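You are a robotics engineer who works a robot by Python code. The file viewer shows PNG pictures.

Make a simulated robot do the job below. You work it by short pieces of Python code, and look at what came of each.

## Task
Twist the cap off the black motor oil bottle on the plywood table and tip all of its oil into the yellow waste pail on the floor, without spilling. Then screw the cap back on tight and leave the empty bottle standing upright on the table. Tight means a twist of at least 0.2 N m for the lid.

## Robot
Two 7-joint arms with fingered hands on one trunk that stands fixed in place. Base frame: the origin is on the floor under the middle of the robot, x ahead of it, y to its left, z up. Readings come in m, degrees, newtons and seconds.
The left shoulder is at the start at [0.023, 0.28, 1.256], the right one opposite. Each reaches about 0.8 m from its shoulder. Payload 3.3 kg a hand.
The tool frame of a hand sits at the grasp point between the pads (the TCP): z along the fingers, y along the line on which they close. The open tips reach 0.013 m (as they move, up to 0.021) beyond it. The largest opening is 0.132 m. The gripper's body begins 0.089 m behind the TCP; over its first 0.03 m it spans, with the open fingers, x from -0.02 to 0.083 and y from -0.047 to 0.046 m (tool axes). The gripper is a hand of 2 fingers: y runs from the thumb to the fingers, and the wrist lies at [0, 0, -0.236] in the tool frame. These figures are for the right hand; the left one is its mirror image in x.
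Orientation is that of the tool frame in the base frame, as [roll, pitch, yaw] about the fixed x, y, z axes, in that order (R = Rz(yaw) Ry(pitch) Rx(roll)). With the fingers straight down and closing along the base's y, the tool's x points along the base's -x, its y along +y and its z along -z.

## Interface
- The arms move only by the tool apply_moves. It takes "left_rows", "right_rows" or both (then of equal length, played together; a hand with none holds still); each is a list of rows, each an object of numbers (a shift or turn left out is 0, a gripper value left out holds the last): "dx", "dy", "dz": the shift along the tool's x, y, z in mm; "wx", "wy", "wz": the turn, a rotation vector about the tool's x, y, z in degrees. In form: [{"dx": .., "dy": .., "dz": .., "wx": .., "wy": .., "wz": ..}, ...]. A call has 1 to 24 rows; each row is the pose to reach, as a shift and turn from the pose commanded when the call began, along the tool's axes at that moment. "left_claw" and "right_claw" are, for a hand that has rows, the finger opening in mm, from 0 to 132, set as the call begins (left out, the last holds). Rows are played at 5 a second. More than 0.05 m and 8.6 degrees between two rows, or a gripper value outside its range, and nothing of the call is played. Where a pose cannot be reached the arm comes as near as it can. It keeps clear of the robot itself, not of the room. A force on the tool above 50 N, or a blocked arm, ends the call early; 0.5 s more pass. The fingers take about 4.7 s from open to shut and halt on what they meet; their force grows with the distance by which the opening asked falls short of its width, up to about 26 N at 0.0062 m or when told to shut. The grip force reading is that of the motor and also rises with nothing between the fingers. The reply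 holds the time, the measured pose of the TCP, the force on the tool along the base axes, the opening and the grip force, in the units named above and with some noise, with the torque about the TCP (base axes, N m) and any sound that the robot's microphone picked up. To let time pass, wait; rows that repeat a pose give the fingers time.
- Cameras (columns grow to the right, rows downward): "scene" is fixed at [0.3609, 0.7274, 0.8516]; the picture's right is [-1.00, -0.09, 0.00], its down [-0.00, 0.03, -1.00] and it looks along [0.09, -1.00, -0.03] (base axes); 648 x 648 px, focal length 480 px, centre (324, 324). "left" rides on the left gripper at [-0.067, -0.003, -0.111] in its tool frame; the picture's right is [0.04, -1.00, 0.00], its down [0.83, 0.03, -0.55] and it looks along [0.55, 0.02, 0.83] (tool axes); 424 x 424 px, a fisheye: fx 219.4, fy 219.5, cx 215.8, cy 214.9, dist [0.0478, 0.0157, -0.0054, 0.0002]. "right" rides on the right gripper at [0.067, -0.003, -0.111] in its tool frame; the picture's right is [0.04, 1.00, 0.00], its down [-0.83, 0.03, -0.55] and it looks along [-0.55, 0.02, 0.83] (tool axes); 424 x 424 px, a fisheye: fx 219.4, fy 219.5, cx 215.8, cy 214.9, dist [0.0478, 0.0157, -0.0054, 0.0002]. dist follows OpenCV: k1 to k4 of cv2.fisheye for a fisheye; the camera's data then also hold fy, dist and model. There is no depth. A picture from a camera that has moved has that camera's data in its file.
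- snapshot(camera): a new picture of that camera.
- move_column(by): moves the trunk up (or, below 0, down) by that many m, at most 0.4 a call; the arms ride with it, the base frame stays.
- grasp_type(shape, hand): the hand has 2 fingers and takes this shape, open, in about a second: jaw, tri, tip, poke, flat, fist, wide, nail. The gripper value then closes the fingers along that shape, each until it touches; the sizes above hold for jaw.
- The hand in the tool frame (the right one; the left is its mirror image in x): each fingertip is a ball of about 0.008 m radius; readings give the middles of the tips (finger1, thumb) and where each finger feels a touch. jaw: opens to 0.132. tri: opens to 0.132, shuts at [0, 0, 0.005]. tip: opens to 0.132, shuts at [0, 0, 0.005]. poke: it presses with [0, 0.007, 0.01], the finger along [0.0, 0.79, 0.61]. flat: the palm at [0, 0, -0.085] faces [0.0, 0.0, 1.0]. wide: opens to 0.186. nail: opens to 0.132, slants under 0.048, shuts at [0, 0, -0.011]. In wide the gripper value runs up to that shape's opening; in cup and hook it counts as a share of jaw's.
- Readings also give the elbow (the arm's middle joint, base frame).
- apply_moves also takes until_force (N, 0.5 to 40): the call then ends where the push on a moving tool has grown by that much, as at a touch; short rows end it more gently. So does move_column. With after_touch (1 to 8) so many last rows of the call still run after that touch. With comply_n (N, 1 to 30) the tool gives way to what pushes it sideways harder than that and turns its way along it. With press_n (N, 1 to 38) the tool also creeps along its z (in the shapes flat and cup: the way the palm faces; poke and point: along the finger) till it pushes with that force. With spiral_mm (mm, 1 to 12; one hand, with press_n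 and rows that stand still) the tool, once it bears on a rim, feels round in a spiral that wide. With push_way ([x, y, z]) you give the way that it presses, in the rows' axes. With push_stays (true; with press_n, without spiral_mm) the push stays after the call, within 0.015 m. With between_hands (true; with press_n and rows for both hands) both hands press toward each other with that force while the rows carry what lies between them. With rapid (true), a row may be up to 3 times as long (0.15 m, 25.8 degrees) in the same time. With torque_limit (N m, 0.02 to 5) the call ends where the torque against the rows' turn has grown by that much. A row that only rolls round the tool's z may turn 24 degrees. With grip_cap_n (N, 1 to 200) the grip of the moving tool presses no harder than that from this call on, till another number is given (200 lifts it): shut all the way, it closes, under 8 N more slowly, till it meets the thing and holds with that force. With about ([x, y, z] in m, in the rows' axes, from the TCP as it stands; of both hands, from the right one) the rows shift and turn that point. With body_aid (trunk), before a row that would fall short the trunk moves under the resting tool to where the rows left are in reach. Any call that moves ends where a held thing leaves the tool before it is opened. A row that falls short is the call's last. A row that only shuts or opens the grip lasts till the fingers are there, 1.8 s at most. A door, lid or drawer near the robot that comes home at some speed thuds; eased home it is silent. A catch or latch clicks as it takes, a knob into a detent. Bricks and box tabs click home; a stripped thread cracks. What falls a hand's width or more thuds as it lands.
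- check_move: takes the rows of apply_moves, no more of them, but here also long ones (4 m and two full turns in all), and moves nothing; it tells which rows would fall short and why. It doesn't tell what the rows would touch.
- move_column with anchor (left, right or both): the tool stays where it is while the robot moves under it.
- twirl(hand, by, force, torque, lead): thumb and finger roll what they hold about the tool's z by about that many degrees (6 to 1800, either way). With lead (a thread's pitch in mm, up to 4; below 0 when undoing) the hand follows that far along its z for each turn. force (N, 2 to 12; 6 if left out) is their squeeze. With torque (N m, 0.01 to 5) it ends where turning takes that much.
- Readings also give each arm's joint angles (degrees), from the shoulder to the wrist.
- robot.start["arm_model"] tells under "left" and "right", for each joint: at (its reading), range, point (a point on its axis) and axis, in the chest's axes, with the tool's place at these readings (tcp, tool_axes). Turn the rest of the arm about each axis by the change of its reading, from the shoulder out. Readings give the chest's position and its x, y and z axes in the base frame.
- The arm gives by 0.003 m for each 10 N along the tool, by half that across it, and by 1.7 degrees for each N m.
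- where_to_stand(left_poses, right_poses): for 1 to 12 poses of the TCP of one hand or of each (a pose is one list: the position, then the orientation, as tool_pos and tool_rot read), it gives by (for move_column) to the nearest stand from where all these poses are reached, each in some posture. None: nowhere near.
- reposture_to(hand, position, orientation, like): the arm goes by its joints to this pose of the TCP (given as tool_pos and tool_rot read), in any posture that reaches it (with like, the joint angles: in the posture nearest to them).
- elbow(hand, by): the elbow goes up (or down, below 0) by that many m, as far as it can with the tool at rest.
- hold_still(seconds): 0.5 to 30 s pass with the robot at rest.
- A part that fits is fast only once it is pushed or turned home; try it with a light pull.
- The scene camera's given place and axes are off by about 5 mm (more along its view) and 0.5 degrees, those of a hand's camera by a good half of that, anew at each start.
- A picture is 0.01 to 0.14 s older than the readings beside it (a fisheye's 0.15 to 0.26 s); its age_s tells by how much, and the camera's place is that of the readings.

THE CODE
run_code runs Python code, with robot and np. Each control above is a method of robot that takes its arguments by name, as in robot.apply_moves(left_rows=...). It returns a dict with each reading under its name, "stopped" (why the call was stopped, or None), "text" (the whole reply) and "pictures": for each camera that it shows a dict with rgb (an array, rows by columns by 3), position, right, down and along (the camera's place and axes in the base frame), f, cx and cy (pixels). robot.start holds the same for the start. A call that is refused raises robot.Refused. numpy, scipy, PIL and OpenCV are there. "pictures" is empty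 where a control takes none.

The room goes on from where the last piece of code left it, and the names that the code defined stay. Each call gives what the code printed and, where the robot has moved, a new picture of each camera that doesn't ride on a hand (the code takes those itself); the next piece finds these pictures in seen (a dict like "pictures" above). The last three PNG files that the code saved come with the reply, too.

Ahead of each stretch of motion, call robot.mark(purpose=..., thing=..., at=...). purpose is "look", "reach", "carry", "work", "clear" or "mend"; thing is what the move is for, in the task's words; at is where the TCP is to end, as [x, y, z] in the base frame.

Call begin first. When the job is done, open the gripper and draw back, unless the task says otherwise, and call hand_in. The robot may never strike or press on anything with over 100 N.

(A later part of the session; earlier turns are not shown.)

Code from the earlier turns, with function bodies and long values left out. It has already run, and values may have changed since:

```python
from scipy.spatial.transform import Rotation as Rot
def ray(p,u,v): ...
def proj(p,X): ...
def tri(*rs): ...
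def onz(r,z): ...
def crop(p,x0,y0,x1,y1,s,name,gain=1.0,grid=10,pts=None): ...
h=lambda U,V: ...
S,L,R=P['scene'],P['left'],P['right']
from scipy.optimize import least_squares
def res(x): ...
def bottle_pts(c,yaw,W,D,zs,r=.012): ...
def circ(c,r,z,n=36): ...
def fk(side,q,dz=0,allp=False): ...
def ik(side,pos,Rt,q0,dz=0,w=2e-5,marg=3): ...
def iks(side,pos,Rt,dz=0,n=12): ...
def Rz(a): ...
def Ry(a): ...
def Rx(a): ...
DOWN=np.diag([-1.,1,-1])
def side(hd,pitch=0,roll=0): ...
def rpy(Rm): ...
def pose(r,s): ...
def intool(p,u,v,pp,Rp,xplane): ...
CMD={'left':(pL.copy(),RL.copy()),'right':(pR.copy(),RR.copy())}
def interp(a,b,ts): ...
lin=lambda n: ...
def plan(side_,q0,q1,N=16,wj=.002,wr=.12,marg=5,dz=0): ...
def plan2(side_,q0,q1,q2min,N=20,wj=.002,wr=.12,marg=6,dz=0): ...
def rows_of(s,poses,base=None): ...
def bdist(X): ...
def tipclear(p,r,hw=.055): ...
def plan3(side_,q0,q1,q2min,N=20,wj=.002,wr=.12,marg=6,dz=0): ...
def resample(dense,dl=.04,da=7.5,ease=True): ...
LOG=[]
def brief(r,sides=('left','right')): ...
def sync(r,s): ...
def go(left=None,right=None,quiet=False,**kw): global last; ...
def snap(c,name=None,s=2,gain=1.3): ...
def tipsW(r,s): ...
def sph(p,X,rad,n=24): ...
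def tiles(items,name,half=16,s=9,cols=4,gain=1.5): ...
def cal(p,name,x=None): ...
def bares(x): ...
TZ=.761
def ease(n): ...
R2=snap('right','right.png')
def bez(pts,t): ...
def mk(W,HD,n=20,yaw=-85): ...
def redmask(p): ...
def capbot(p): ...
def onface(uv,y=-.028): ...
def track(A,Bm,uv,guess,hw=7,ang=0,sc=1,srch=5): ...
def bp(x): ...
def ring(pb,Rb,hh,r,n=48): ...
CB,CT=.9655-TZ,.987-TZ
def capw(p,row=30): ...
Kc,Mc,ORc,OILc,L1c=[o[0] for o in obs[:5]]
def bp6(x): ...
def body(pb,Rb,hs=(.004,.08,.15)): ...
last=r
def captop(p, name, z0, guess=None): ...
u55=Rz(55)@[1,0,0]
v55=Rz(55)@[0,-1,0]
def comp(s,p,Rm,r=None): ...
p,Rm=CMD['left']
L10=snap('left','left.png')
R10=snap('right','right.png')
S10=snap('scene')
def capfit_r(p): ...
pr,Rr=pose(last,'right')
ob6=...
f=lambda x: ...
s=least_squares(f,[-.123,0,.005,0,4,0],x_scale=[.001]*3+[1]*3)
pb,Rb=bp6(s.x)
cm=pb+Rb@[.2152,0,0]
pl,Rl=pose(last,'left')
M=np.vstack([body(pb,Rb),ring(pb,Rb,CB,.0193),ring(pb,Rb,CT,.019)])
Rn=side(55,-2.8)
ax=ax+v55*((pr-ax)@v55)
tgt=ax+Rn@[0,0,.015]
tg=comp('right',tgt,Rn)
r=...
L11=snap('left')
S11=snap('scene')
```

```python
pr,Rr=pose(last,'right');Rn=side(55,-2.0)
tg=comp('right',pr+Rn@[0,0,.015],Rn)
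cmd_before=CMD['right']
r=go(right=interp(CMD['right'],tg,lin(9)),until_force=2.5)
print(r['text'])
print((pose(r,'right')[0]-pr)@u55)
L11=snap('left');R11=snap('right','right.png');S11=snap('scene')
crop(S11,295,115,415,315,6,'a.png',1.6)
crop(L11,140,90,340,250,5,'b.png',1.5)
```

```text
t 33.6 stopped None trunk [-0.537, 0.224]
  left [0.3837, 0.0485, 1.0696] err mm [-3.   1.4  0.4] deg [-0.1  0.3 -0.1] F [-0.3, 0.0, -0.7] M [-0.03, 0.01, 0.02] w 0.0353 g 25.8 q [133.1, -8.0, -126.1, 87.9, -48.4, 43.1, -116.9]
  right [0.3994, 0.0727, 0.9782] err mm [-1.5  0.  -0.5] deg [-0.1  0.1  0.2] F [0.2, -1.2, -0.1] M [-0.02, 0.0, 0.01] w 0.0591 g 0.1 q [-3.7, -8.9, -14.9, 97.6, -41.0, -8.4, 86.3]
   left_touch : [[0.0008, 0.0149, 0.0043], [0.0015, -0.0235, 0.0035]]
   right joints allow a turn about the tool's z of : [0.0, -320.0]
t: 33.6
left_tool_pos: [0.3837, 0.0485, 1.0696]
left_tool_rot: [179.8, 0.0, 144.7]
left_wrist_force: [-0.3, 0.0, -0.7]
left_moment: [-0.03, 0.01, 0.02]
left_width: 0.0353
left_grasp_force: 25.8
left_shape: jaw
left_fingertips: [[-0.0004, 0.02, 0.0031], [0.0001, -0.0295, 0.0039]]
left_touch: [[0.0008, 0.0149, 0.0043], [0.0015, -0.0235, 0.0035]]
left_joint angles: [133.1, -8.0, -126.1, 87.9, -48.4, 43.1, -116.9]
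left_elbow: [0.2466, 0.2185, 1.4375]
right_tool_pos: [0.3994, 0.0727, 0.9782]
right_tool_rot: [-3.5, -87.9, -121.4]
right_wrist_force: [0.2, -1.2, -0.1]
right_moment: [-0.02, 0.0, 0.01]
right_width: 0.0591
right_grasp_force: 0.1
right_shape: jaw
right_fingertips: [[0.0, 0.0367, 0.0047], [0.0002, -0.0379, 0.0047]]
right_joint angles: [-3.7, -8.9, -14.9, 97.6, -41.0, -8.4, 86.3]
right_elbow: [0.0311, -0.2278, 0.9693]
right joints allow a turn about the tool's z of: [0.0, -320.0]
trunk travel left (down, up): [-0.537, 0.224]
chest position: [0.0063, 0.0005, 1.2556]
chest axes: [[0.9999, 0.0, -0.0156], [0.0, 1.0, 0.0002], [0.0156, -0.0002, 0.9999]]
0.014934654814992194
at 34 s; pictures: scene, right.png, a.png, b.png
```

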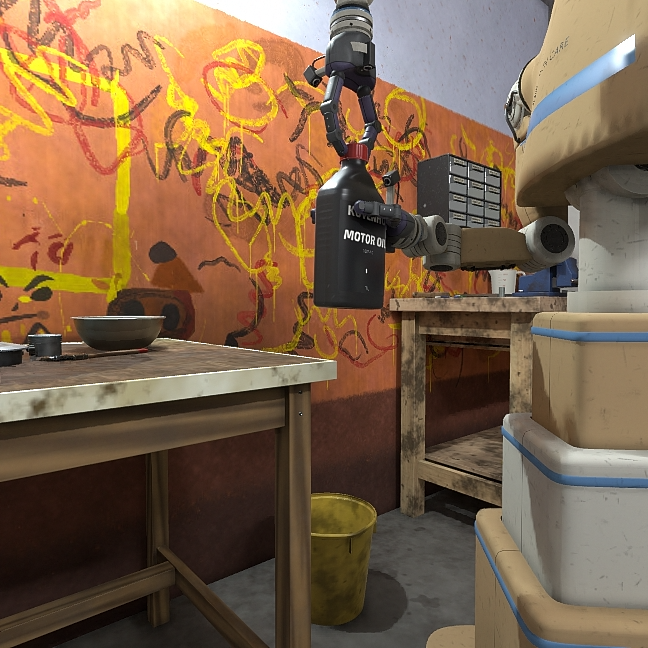

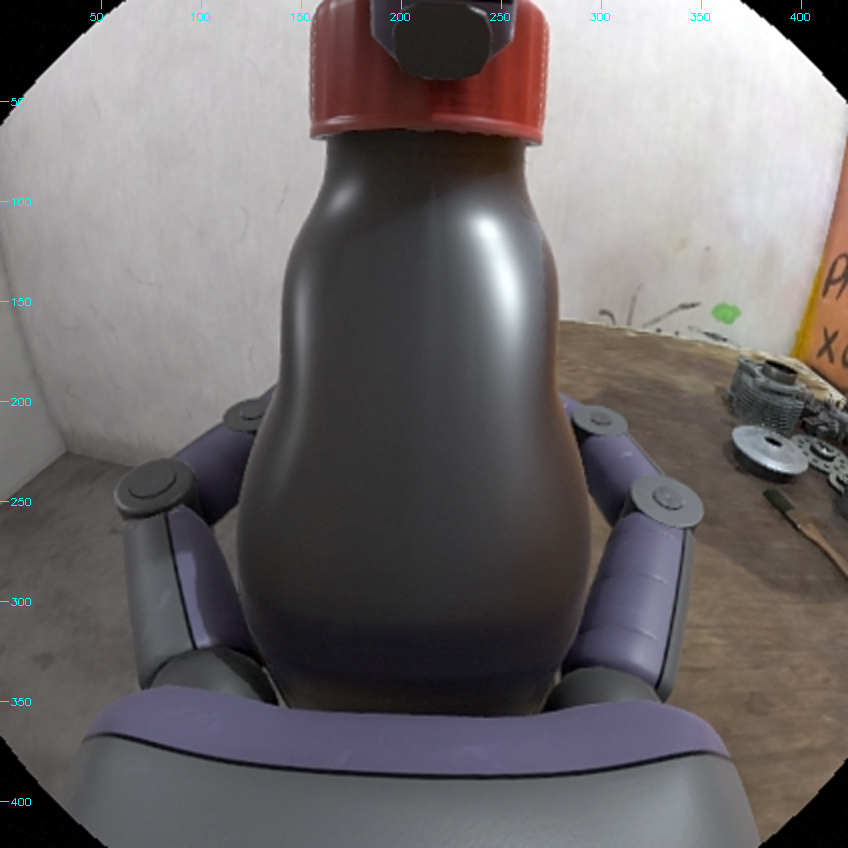

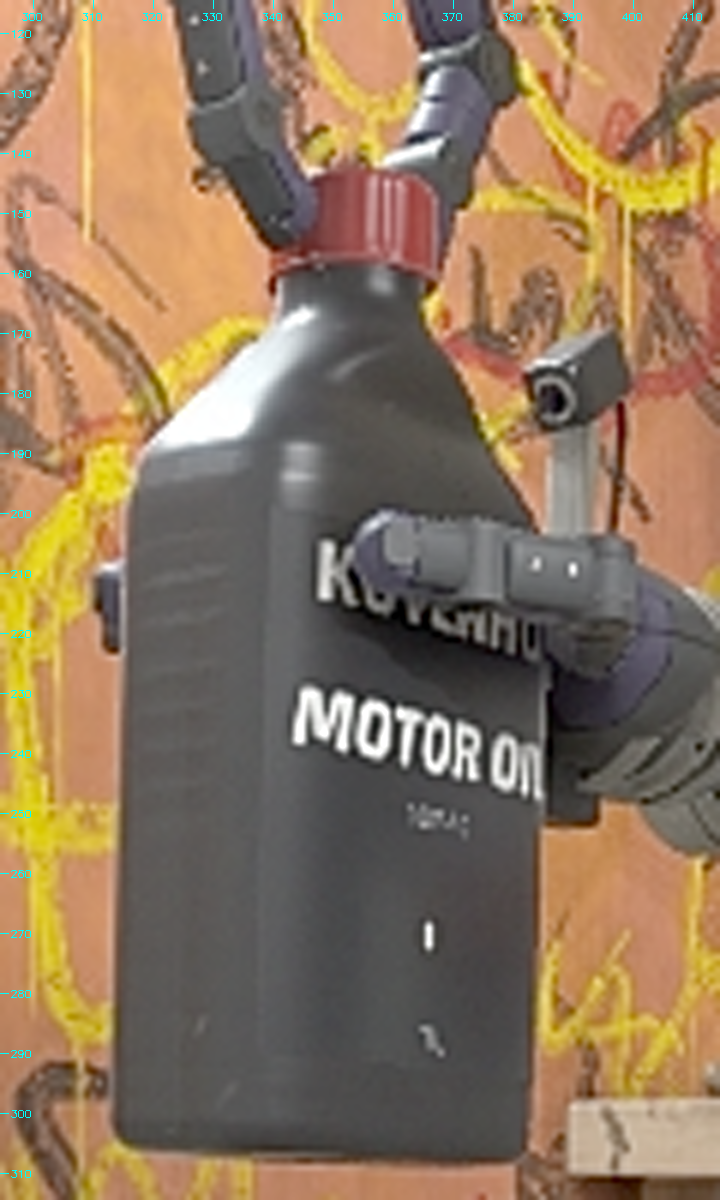

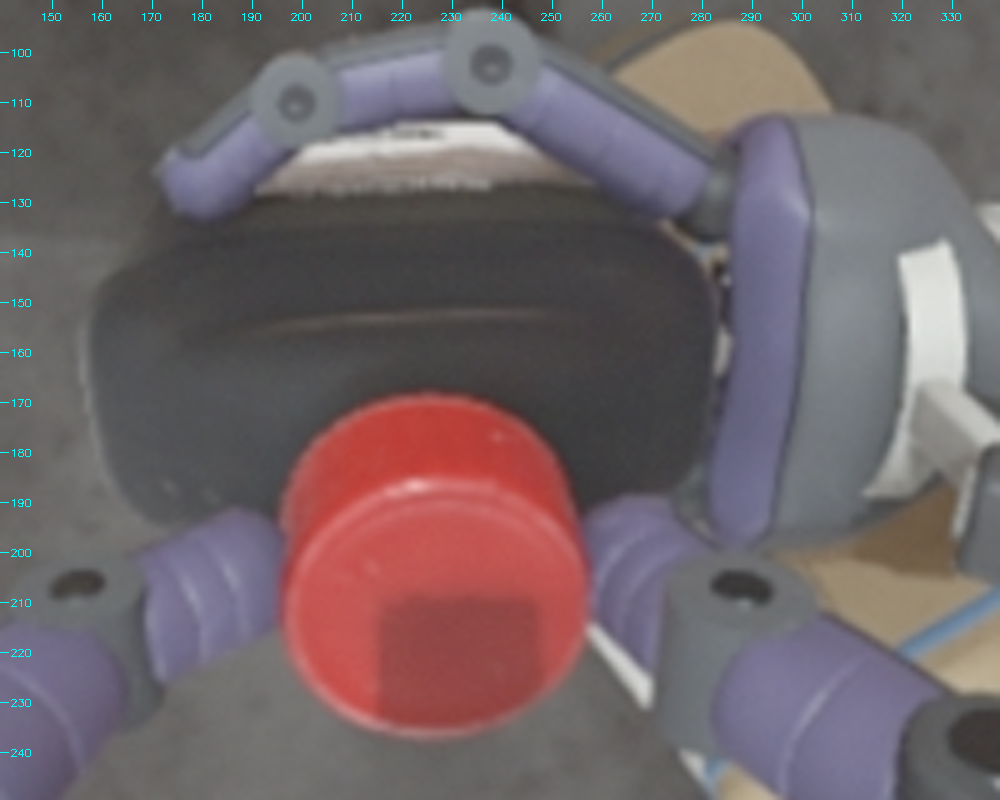

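```python
pr,Rr=pose(last,'right');Rn=side(55,-3.4)
tg=comp('right',pr+Rn@[0,0,.0022]+[0,0,.001],Rn)
r=go(right=interp(CMD['right'],tg,[1,1,1,1,1,1]),right_claw=0)
print(r['right_fingertips'])
L11=snap('left');R11=snap('right','right.png');S11=snap('scene')
crop(S11,295,115,415,315,6,'a.png',1.6)
crop(L11,140,90,340,250,5,'b.png',1.5)
```

```text
t 34.9 stopped None trunk [-0.537, 0.224]
  left [0.3836, 0.0483, 1.0699] err mm [-3.1  1.2  0.7] deg [-0.1  0.3 -0.1] F [-0.3, -1.6, -0.8] M [-0.04, -0.01, -0.03] w 0.0353 g 25.6 q [133.2, -8.0, -126.1, 87.9, -48.4, 43.1, -116.9]
  right [0.3996, 0.0756, 0.9801] err mm [-2.6  1.1  0.3] deg [-0.1  0.1 -0.3] F [1.0, 1.6, 0.6] M [-0.06, -0.02, 0.02] w 0.0487 g 25.4 q [-3.8, -9.4, -15.0, 96.6, -40.4, -6.7, 85.1]
   left_mean force : [-0.39, -0.68, -0.18]
   left_touch : [[0.0011, 0.0153, 0.0039], [0.0016, -0.0242, 0.0037]]
   right_mean force : [0.16, 0.74, 0.14]
   right_touch : [[0.0004, 0.0271, 0.0026], [-0.0005, -0.0279, -0.0001]]
   right joints allow a turn about the tool's z of : [0.0, -320.0]
[[0.0003, 0.0321, 0.005], [0.0003, -0.0327, 0.004]]
at 35 s; pictures: scene, right.png, a.png, b.png
```

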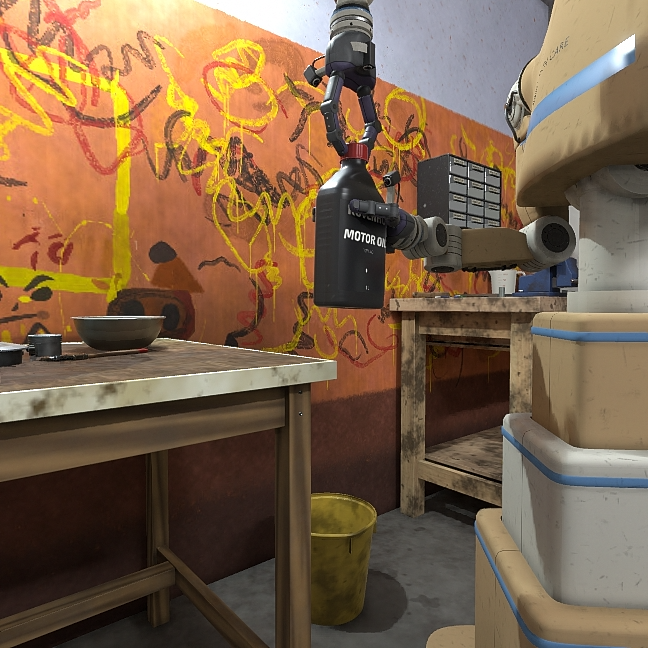

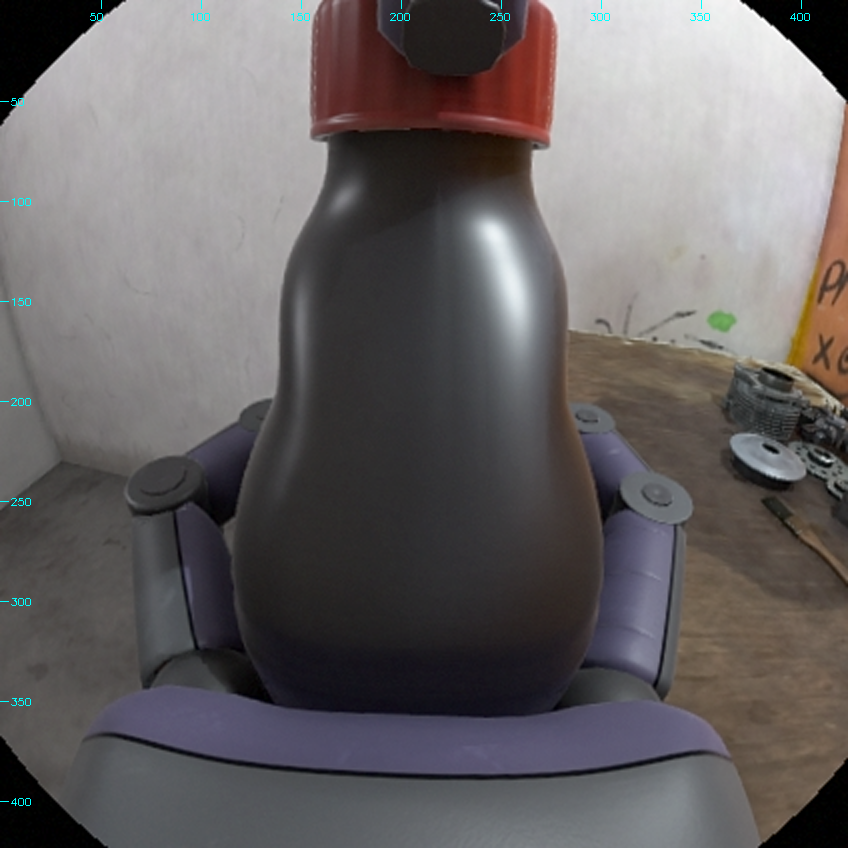

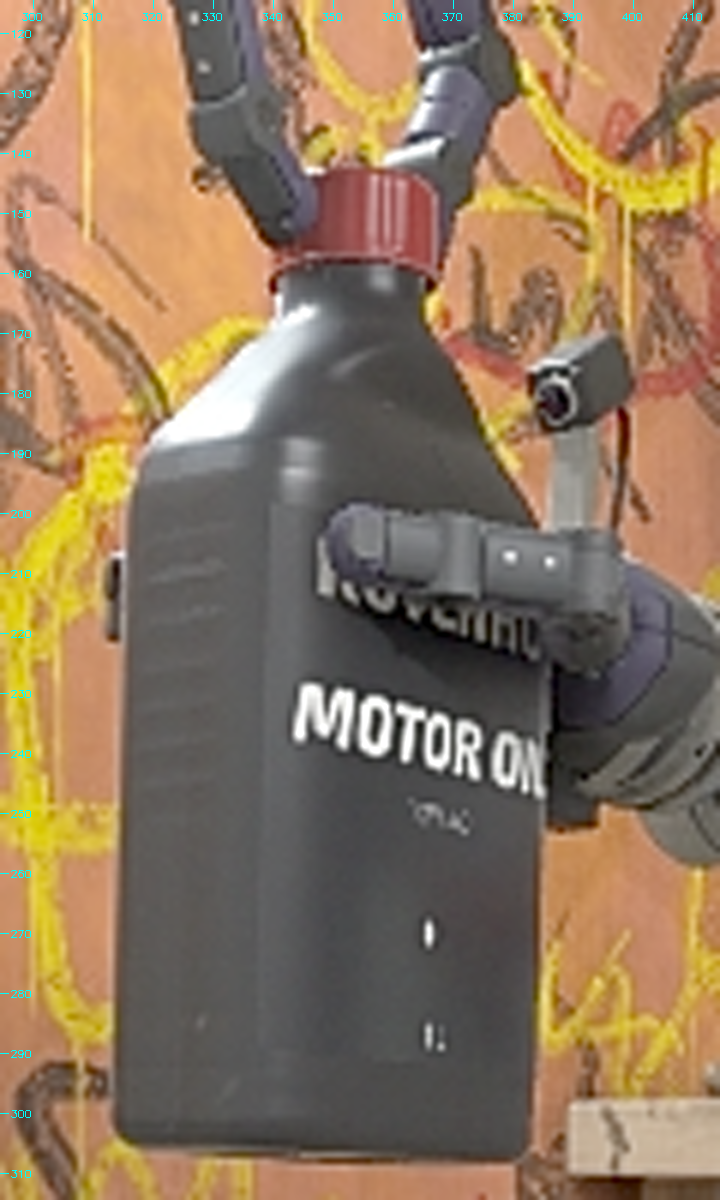

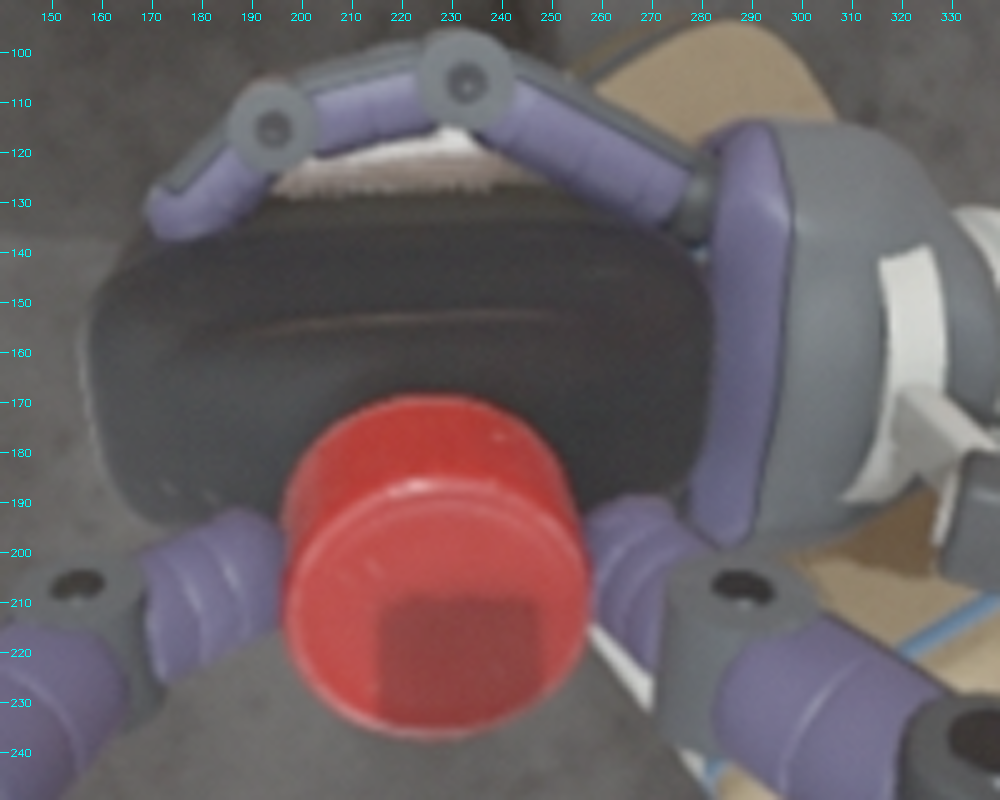

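```python
pl,Rl=pose(last,'left')
cc=pl+Rl@[.0012,-.0048,0]
tg=comp('left',cc,Rz(-82)@DOWN)
robot.mark(purpose='reach',thing='cap of the oil bottle',at=cc.tolist())
c0=CMD['left']
tp=[0,0,.15,.45,.8,1,1,1,1,1,1];tr=np.r_[0,0,ease(9)]
lp=[(c0[0]*(1-a)+tg[0]*a,interp(c0,tg,[b])[0][1]) for a,b in zip(tp,tr)]
r=go(left=lp,left_claw=56)
L12=snap('left');R12=snap('right','right.png');S12=snap('scene')
crop(S12,295,115,415,315,6,'a.png',1.6)
crop(L12,140,60,340,250,5,'b.png',1.5)
print(capfit_r(R11)[[2,8]],capfit_r(R12)[[2,8]])
```

```text
t 38.1 stopped None trunk [-0.537, 0.224]
  left [0.3797, 0.0445, 1.0693] err mm [-3.2  0.7  0.2] deg [ 0.1  0.1 -0.1] F [0.9, 0.1, 0.4] M [0.01, 0.05, -0.04] w 0.0564 g 0.0 q [138.0, -10.6, -132.8, 90.5, -36.0, 45.4, -156.4]
  right [0.3994, 0.0753, 0.98] err mm [-2.8  0.8  0.2] deg [ 0.1  0.  -0.2] F [-0.1, -0.5, -0.2] M [0.04, -0.02, -0.02] w 0.0487 g 26.3 q [-3.8, -9.4, -15.0, 96.4, -40.4, -6.3, 85.0]
   right_touch : [[0.0006, 0.0266, 0.0037], [0.0003, -0.0282, 0.0004]]
   left joints allow a turn about the tool's z of : [20.0, -350.0]
[[ 22.    156.625 278.478]
 [ 46.    155.929 277.019]] [[ 22.    157.818 279.778]
 [ 46.    156.632 278.433]]
at 38 s; pictures: scene, right.png, a.png, b.png
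```

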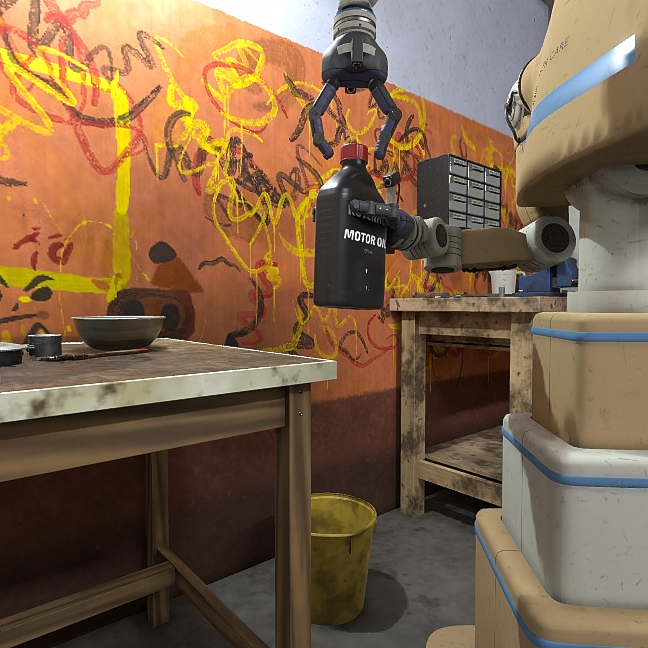

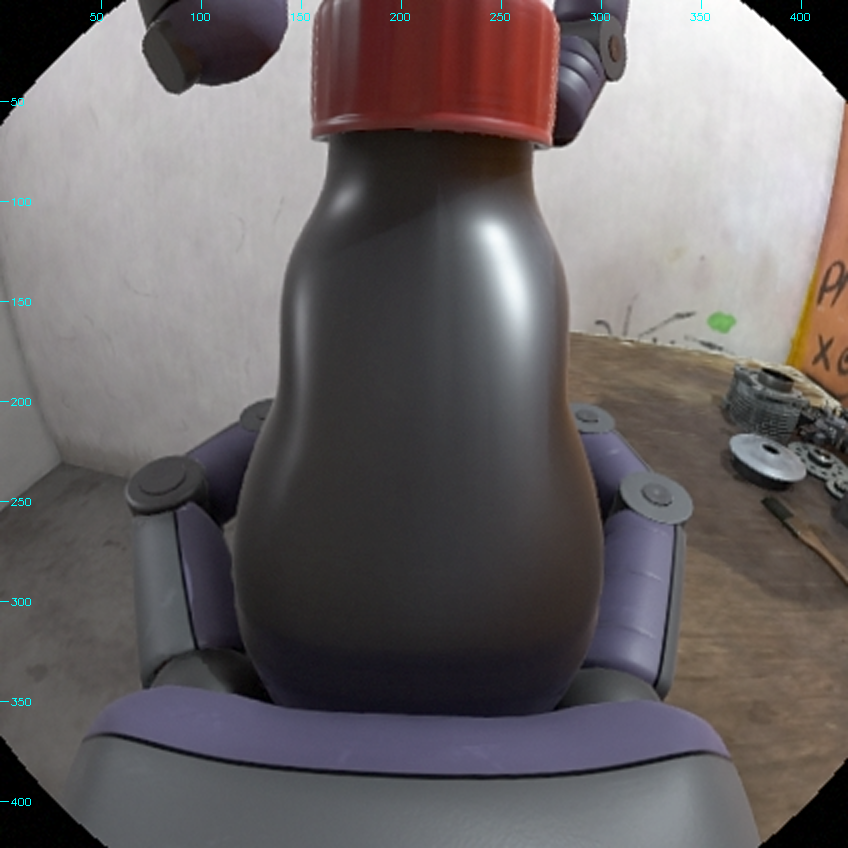

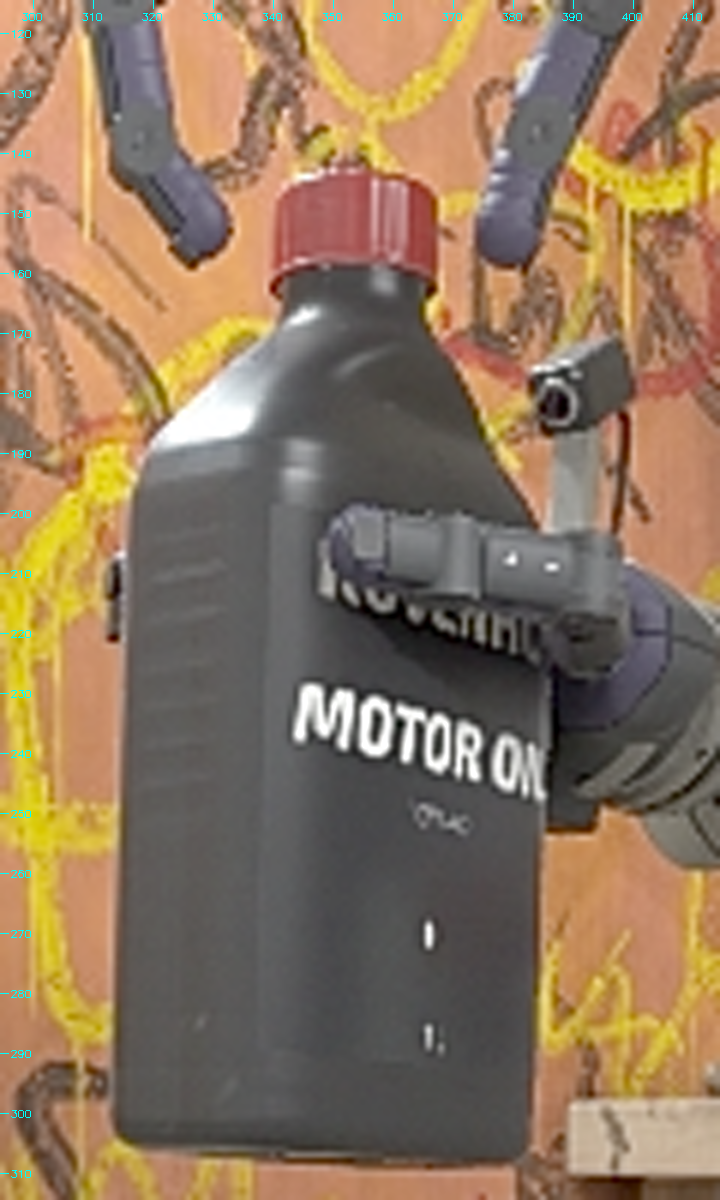

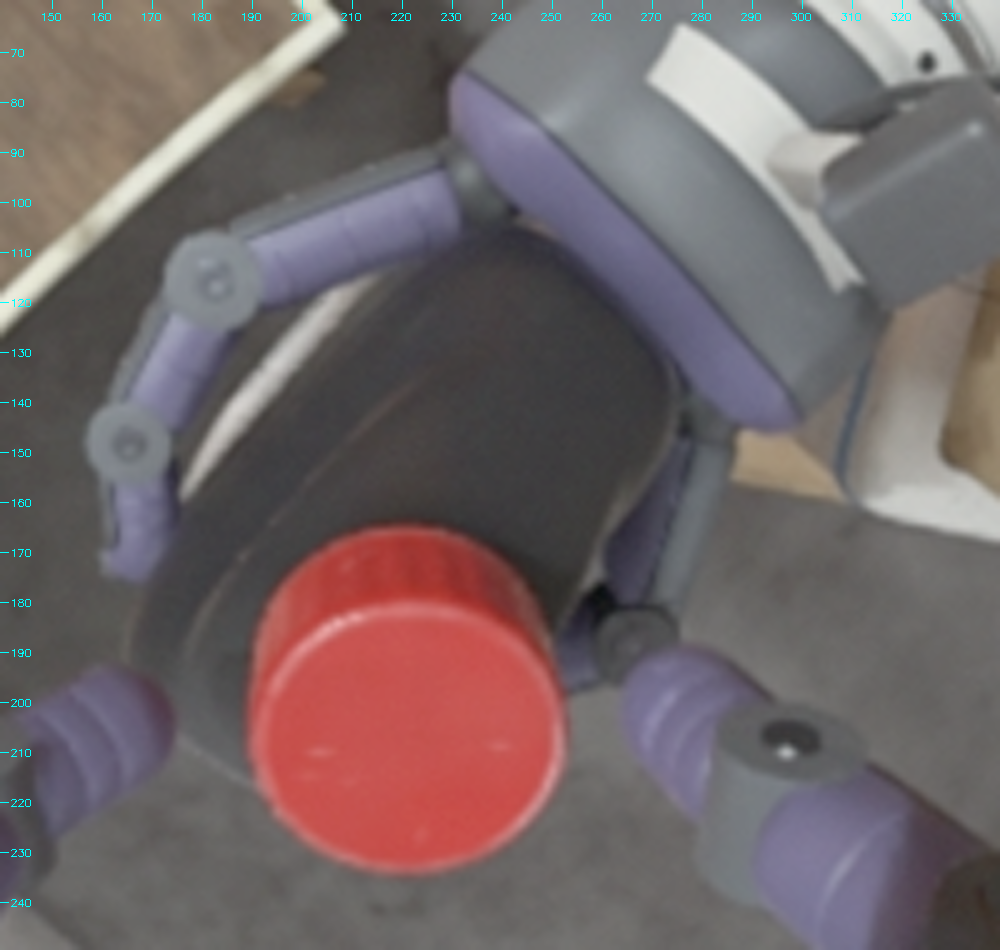

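```python
pr,Rr=pose(last,'right');pl,Rl=pose(last,'left')
x,e=captop(L12,'left',1.063,[.38,.044,1.063]);print('left cam',x*1000,e,Rl.T@(np.r_[x[:2],1.063]-pl)*1000)
cf=capfit_r(R12);print(cf[[0,4,8,11]])
X,e=tri(ray(cal(R12,'right'),(cf[6,1]+cf[6,2])/2,cf[6,0]),ray(cal(S12,'scene'),353.8,153.6));print('R+S',X*1000,e,Rl.T@(X-pl)*1000,Rr.T@(X-pr)*1000)
print('tips S',proj(cal(S12,'scene'),tipsW(last,'left')),'R',proj(cal(R12,'right'),tipsW(last,'left')),'L',proj(cal(L12,'left'),tipsW(last,'left')),last['left_fingertips'])
def edges(p,rows,x0,x1,thr=None):
    a=p['rgb'].astype(float)[...,0];o=[]
    for y in rows:
        l=a[y-1:y+2].mean(0);res=[]
        for xs,sg in ((x0,1),(x1,-1)):
            w=l[xs-6:xs+7];g=-sg*np.diff(w);i=g.argmax();i=min(max(i,1),len(g)-2);gg=np.maximum(g[i-1:i+2],0)
            res.append(xs-6+.5+i+(gg[2]-gg[0])/gg.sum())
        o.append((y,*res))
    return np.array(o)
def lean(p,rows,x0,x1):
    E=edges(p,rows,x0,x1);pc=cal(p,'scene');o=[]
    for k in (1,2):
        c=np.polyfit(E[:,0],E[:,k],1);n=np.cross(ray(pc,np.polyval(c,rows[0]),rows[0])[1],ray(pc,np.polyval(c,rows[-1]),rows[-1])[1]);n/=np.linalg.norm(n);n*=np.sign(n[0]);o.append(-np.degrees(np.arcsin(n[2])))
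    return np.array(o)
print('lean toward +x: now',lean(S12,range(256,296),314,384),'on table',lean(S,range(280,340),225,294))
crop(R12,60,0,330,100,4,'a.png',1.5,pts=np.vstack([sph(cal(R12,'right'),X,.008) for X in tipsW(last,'left')]))
```

```text
left cam [380.266  44.093  19.021] 2.6753827591846573 [-0.492  0.482  6.301]
[[ 14.    158.5   279.657]
 [ 30.    157.    279.323]
 [ 46.    156.632 278.433]
 [ 58.    156.789 277.729]]
R+S [ 379.876   45.873 1062.914] [0.0009, 0.0009] [1.324 0.343 6.39 ] [ 84.967   1.031 -30.021]
tips S [[327.521 152.584]
 [380.216 153.446]] R [[278.338  51.601]
 [100.922   6.138]] L [[163.86  204.979]
 [280.338 201.412]] [[-0.0001, 0.0364, 0.0046], [-0.0001, -0.0376, 0.0042]]
lean toward +x: now [-4.013 -1.131] on table [-1.162  1.456]
at 38 s; pictures: a.png
```

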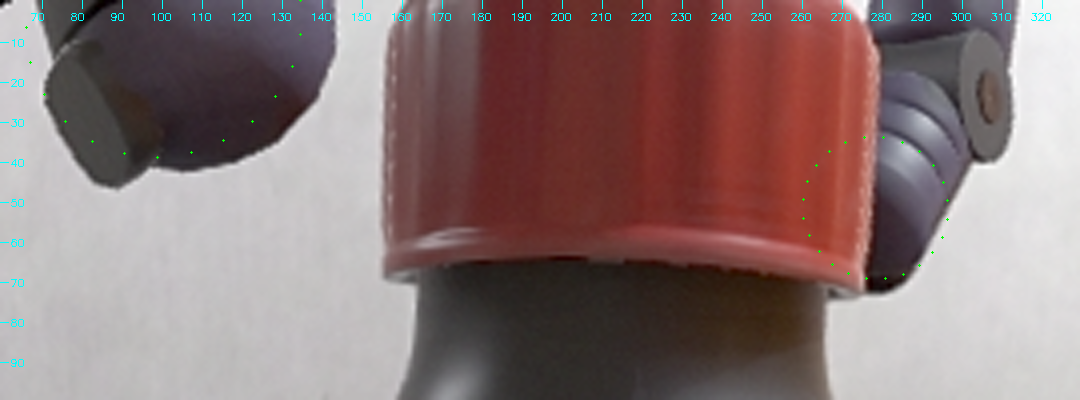

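```python
def midy(p,rr,a,b,z):
    pp,Rp=pose(rr,'right');pc=cal(p,'right');o,d1=ray(pc,*a);_,d2=ray(pc,*b);d=Rp.T@(d1+d2);o=Rp.T@(o-pp);return (o+d*(z-o[2])/d[2])*1000
print('table',midy(R2,LOG[2],(177.2,30),(261.5,33),.005),midy(R2,LOG[2],(142.3,183),(279.7,188),-.035))
print('now',midy(R12,last,(157,30),(279.2,34),-.031),midy(R12,last,(116,277),(301.5,284),-.07))
capW=np.array([.380,.0447,1.063])
p,Rm=CMD['right'];Q_=Rot.from_rotvec(-v55*np.radians(2.3)).as_matrix()
tg=(capW+Q_@(p-capW),Q_@Rm)
r=go(right=interp(CMD['right'],tg,[.5,1]),left=[CMD['left']]*2,left_claw=46)
L13=snap('left');R13=snap('right','right.png');S13=snap('scene')
crop(S13,295,115,415,315,6,'a.png',1.6)
crop(L13,160,130,290,250,7,'b.png',1.5)
pr,Rr=pose(last,'right');pl,Rl=pose(last,'left');print(Rr[:,2],Rl[:,2])
x,e=captop(L13,'left',1.063,[.38,.044,1.063]);print('left cam',x*1000,e,Rl.T@(np.r_[x[:2],1.063]-pl)*1000,last['left_fingertips'])
cf=capfit_r(R13);print(cf[[0,4,8,11]])
print(track(S12,S13,(353.8,153.6),(353.8,153.6),hw=12))
```

```text
table [95.67   1.371  5.   ] [ 32.065   0.416 -35.   ]
now [ 87.322   1.573 -31.   ] [ 16.735   1.506 -70.   ]
t 39.0 stopped None trunk [-0.537, 0.224]
  left [0.3798, 0.0444, 1.0693] err mm [-3.1  0.6  0.2] deg [ 0.1  0.1 -0. ] F [0.3, -0.1, 0.0] M [0.0, 0.02, 0.01] w 0.041 g 0.1 q [138.0, -10.6, -132.8, 90.5, -36.0, 45.4, -156.3]
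  right [0.3984, 0.0725, 0.9788] err mm [-1.8  0.8  0.4] deg [ 0.3 -0.1 -0.1] F [0.4, 0.3, -0.5] M [0.02, -0.03, -0.02] w 0.0487 g 26.1 q [-4.3, -9.0, -15.0, 98.9, -40.5, -9.8, 86.4]
   left_touch : [[-0.0015, 0.0191, 0.0044], [0.0001, -0.0194, 0.0041]]
   right_touch : [[0.0003, 0.0269, 0.0027], [-0.0007, -0.0282, -0.0004]]
   left joints allow a turn about the tool's z of : [20.0, -350.0]
   right joints allow a turn about the tool's z of : [0.0, -320.0]
[0.578 0.816 0.026] [ 0.003  0.002 -1.   ]
left cam [381.187  43.998  19.06 ] 1.3746707863288492 [-0.605  1.294  6.304] [[-0.0009, 0.026, 0.004], [-0.0003, -0.0277, 0.0038]]
[[ 14.    180.125 279.8  ]
 [ 30.    177.7   278.921]
 [ 46.    176.    278.419]
 [ 58.    156.7   277.758]]
(array([353.967, 153.767]), 0.9219335317611694)
at 39 s; pictures: scene, right.png, a.png, b.png
```

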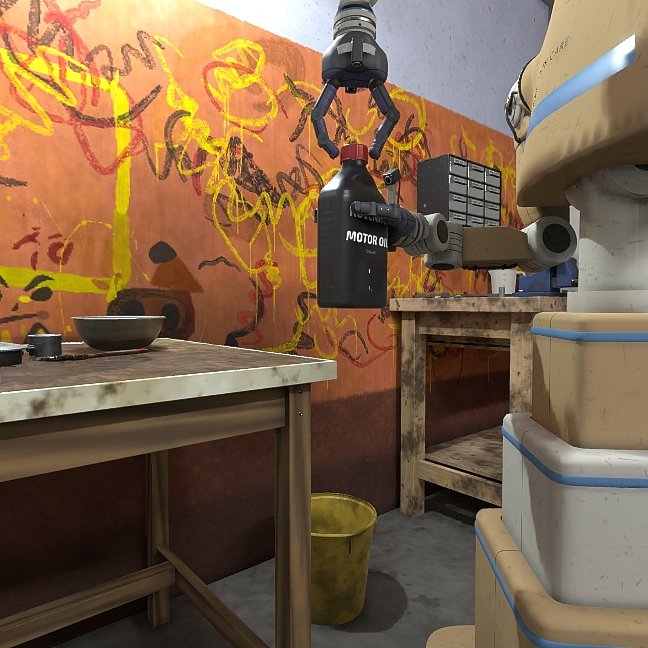

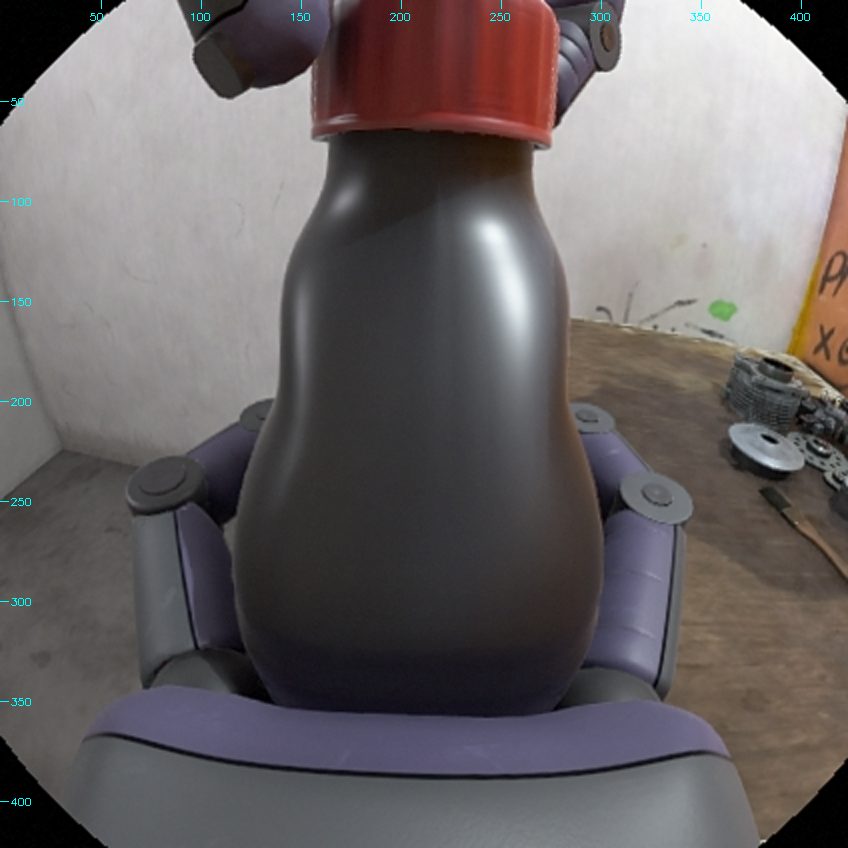

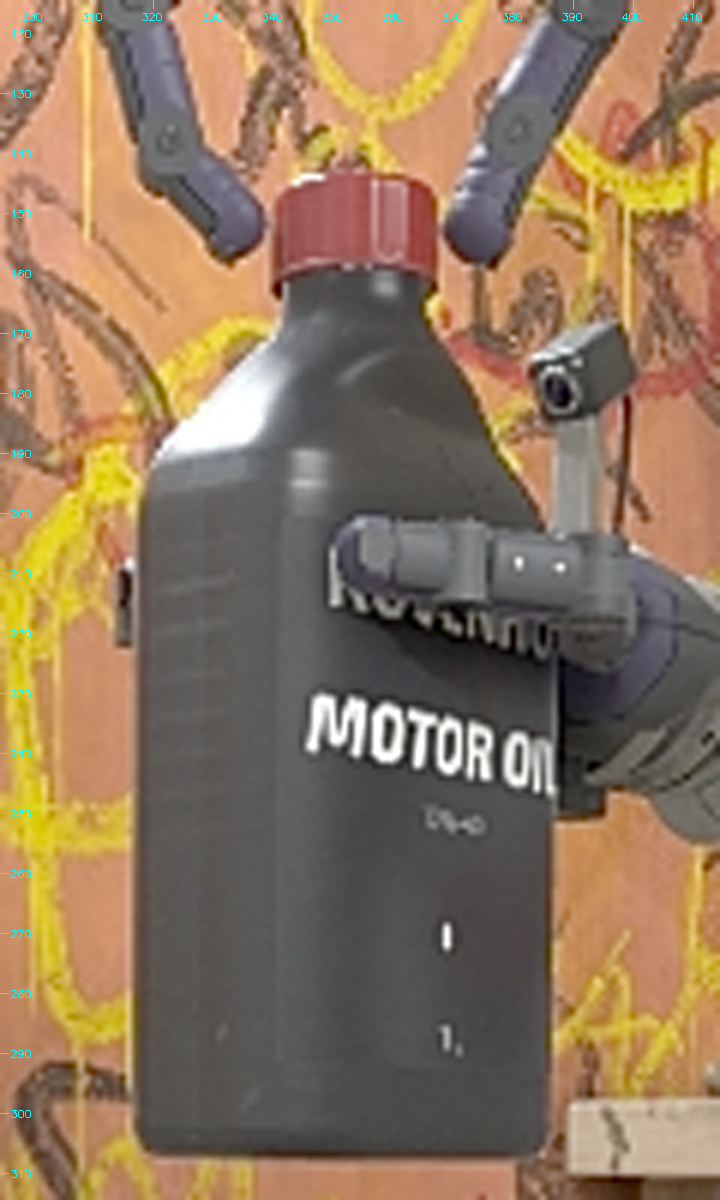

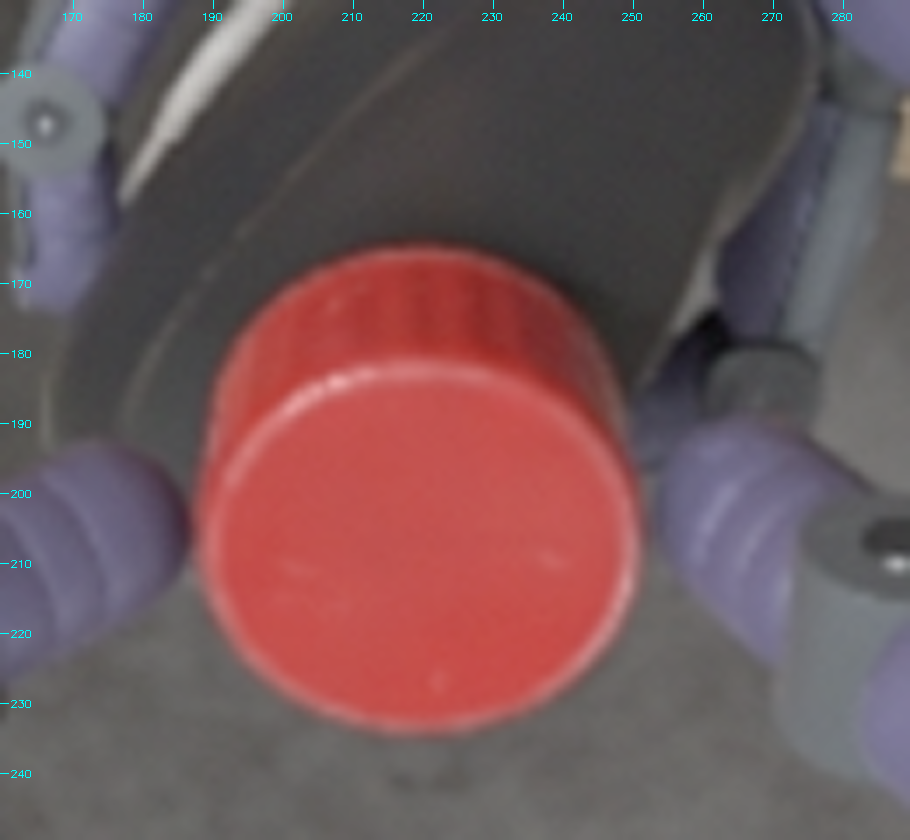

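```python
r=go(left=[CMD['left']]*5,left_claw=0);print(r['left_fingertips'])
TIGHT=dict(cl=CMD['left'],cr=CMD['right'],ml=pose(r,'left'),mr=pose(r,'right'))
L14=snap('left');R14=snap('right');S14=snap('scene')
def tw(a,lead=.003,dz=0):
    p,Rm=TIGHT['cl'];return (p+[0,0,lead*a/360+dz],Rm@Rz(-a))
robot.mark(purpose='work',thing='cap of the oil bottle',at=(pose(r,'left')[0]+[0,0,.003]).tolist())
if r['left_grasp_force']>20:
    r=go(left=[tw(a) for a in [2,5,9,14,20,27,35,44]]);print(r['left_fingertips'],r['right_fingertips'])
L15=snap('left');R15=snap('right','right.png');S15=snap('scene')
crop(S15,295,115,415,315,6,'a.png',1.6)
crop(L15,140,90,340,250,5,'b.png',1.5)
```

```text
t 40.5 stopped None trunk [-0.537, 0.224]
  left [0.3798, 0.0444, 1.069] err mm [-3.1  0.6 -0.1] deg [0.1 0.1 0.2] F [-0.7, 0.4, -0.6] M [-0.01, 0.0, 0.07] w 0.0353 g 26.5 q [137.9, -10.6, -132.7, 90.5, -36.1, 45.4, -156.1]
  right [0.3986, 0.0726, 0.979] err mm [-1.6  0.9  0.6] deg [ 0.1  0.  -0.3] F [-0.4, 0.0, -0.5] M [0.1, 0.0, -0.08] w 0.0487 g 26.1 q [-4.4, -9.1, -15.0, 99.0, -40.4, -9.9, 86.3]
   left_mean force : [-0.33, 0.01, 0.03]
   left_touch : [[-0.0009, 0.0192, 0.0035], [0.001, -0.0199, 0.0046]]
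   right_mean force : [0.35, 0.04, -0.08]
   right_touch : [[0.0005, 0.0285, 0.0031], [0.0004, -0.0277, 0.0]]
   left joints allow a turn about the tool's z of : [20.0, -350.0]
[[0.0, 0.0239, 0.004], [0.0006, -0.025, 0.004]]
t 42.5 stopped None trunk [-0.537, 0.224]
  left [0.3807, 0.0454, 1.0694] err mm [-2.2  1.6 -0.1] deg [-0.2  0.2  0.1] F [-1.5, -1.5, 0.5] M [-0.04, -0.03, -0.06] w 0.0356 g 25.6 q [133.4, -7.7, -125.5, 88.7, -48.2, 42.9, -118.5]
  right [0.4005, 0.0729, 0.9791] err mm [0.3 1.2 0.7] deg [-0.1  0.2 -0.2] F [1.6, 1.1, -1.2] M [-0.07, 0.12, 0.09] w 0.0483 g 26.3 q [-4.1, -9.0, -15.0, 99.0, -40.6, -10.3, 86.6]
   left_touch : [[0.0005, 0.0191, 0.0039], [0.002, -0.0195, 0.0034]]
   right_touch : [[0.0003, 0.027, 0.0031], [-0.0004, -0.0273, -0.0001]]
   left joints allow a turn about the tool's z of : [70.0, -300.0]
[[0.0, 0.0239, 0.004], [0.0006, -0.025, 0.004]] [[0.0003, 0.0321, 0.005], [0.0003, -0.0327, 0.004]]
at 42 s; pictures: scene, right.png, a.png, b.png
```

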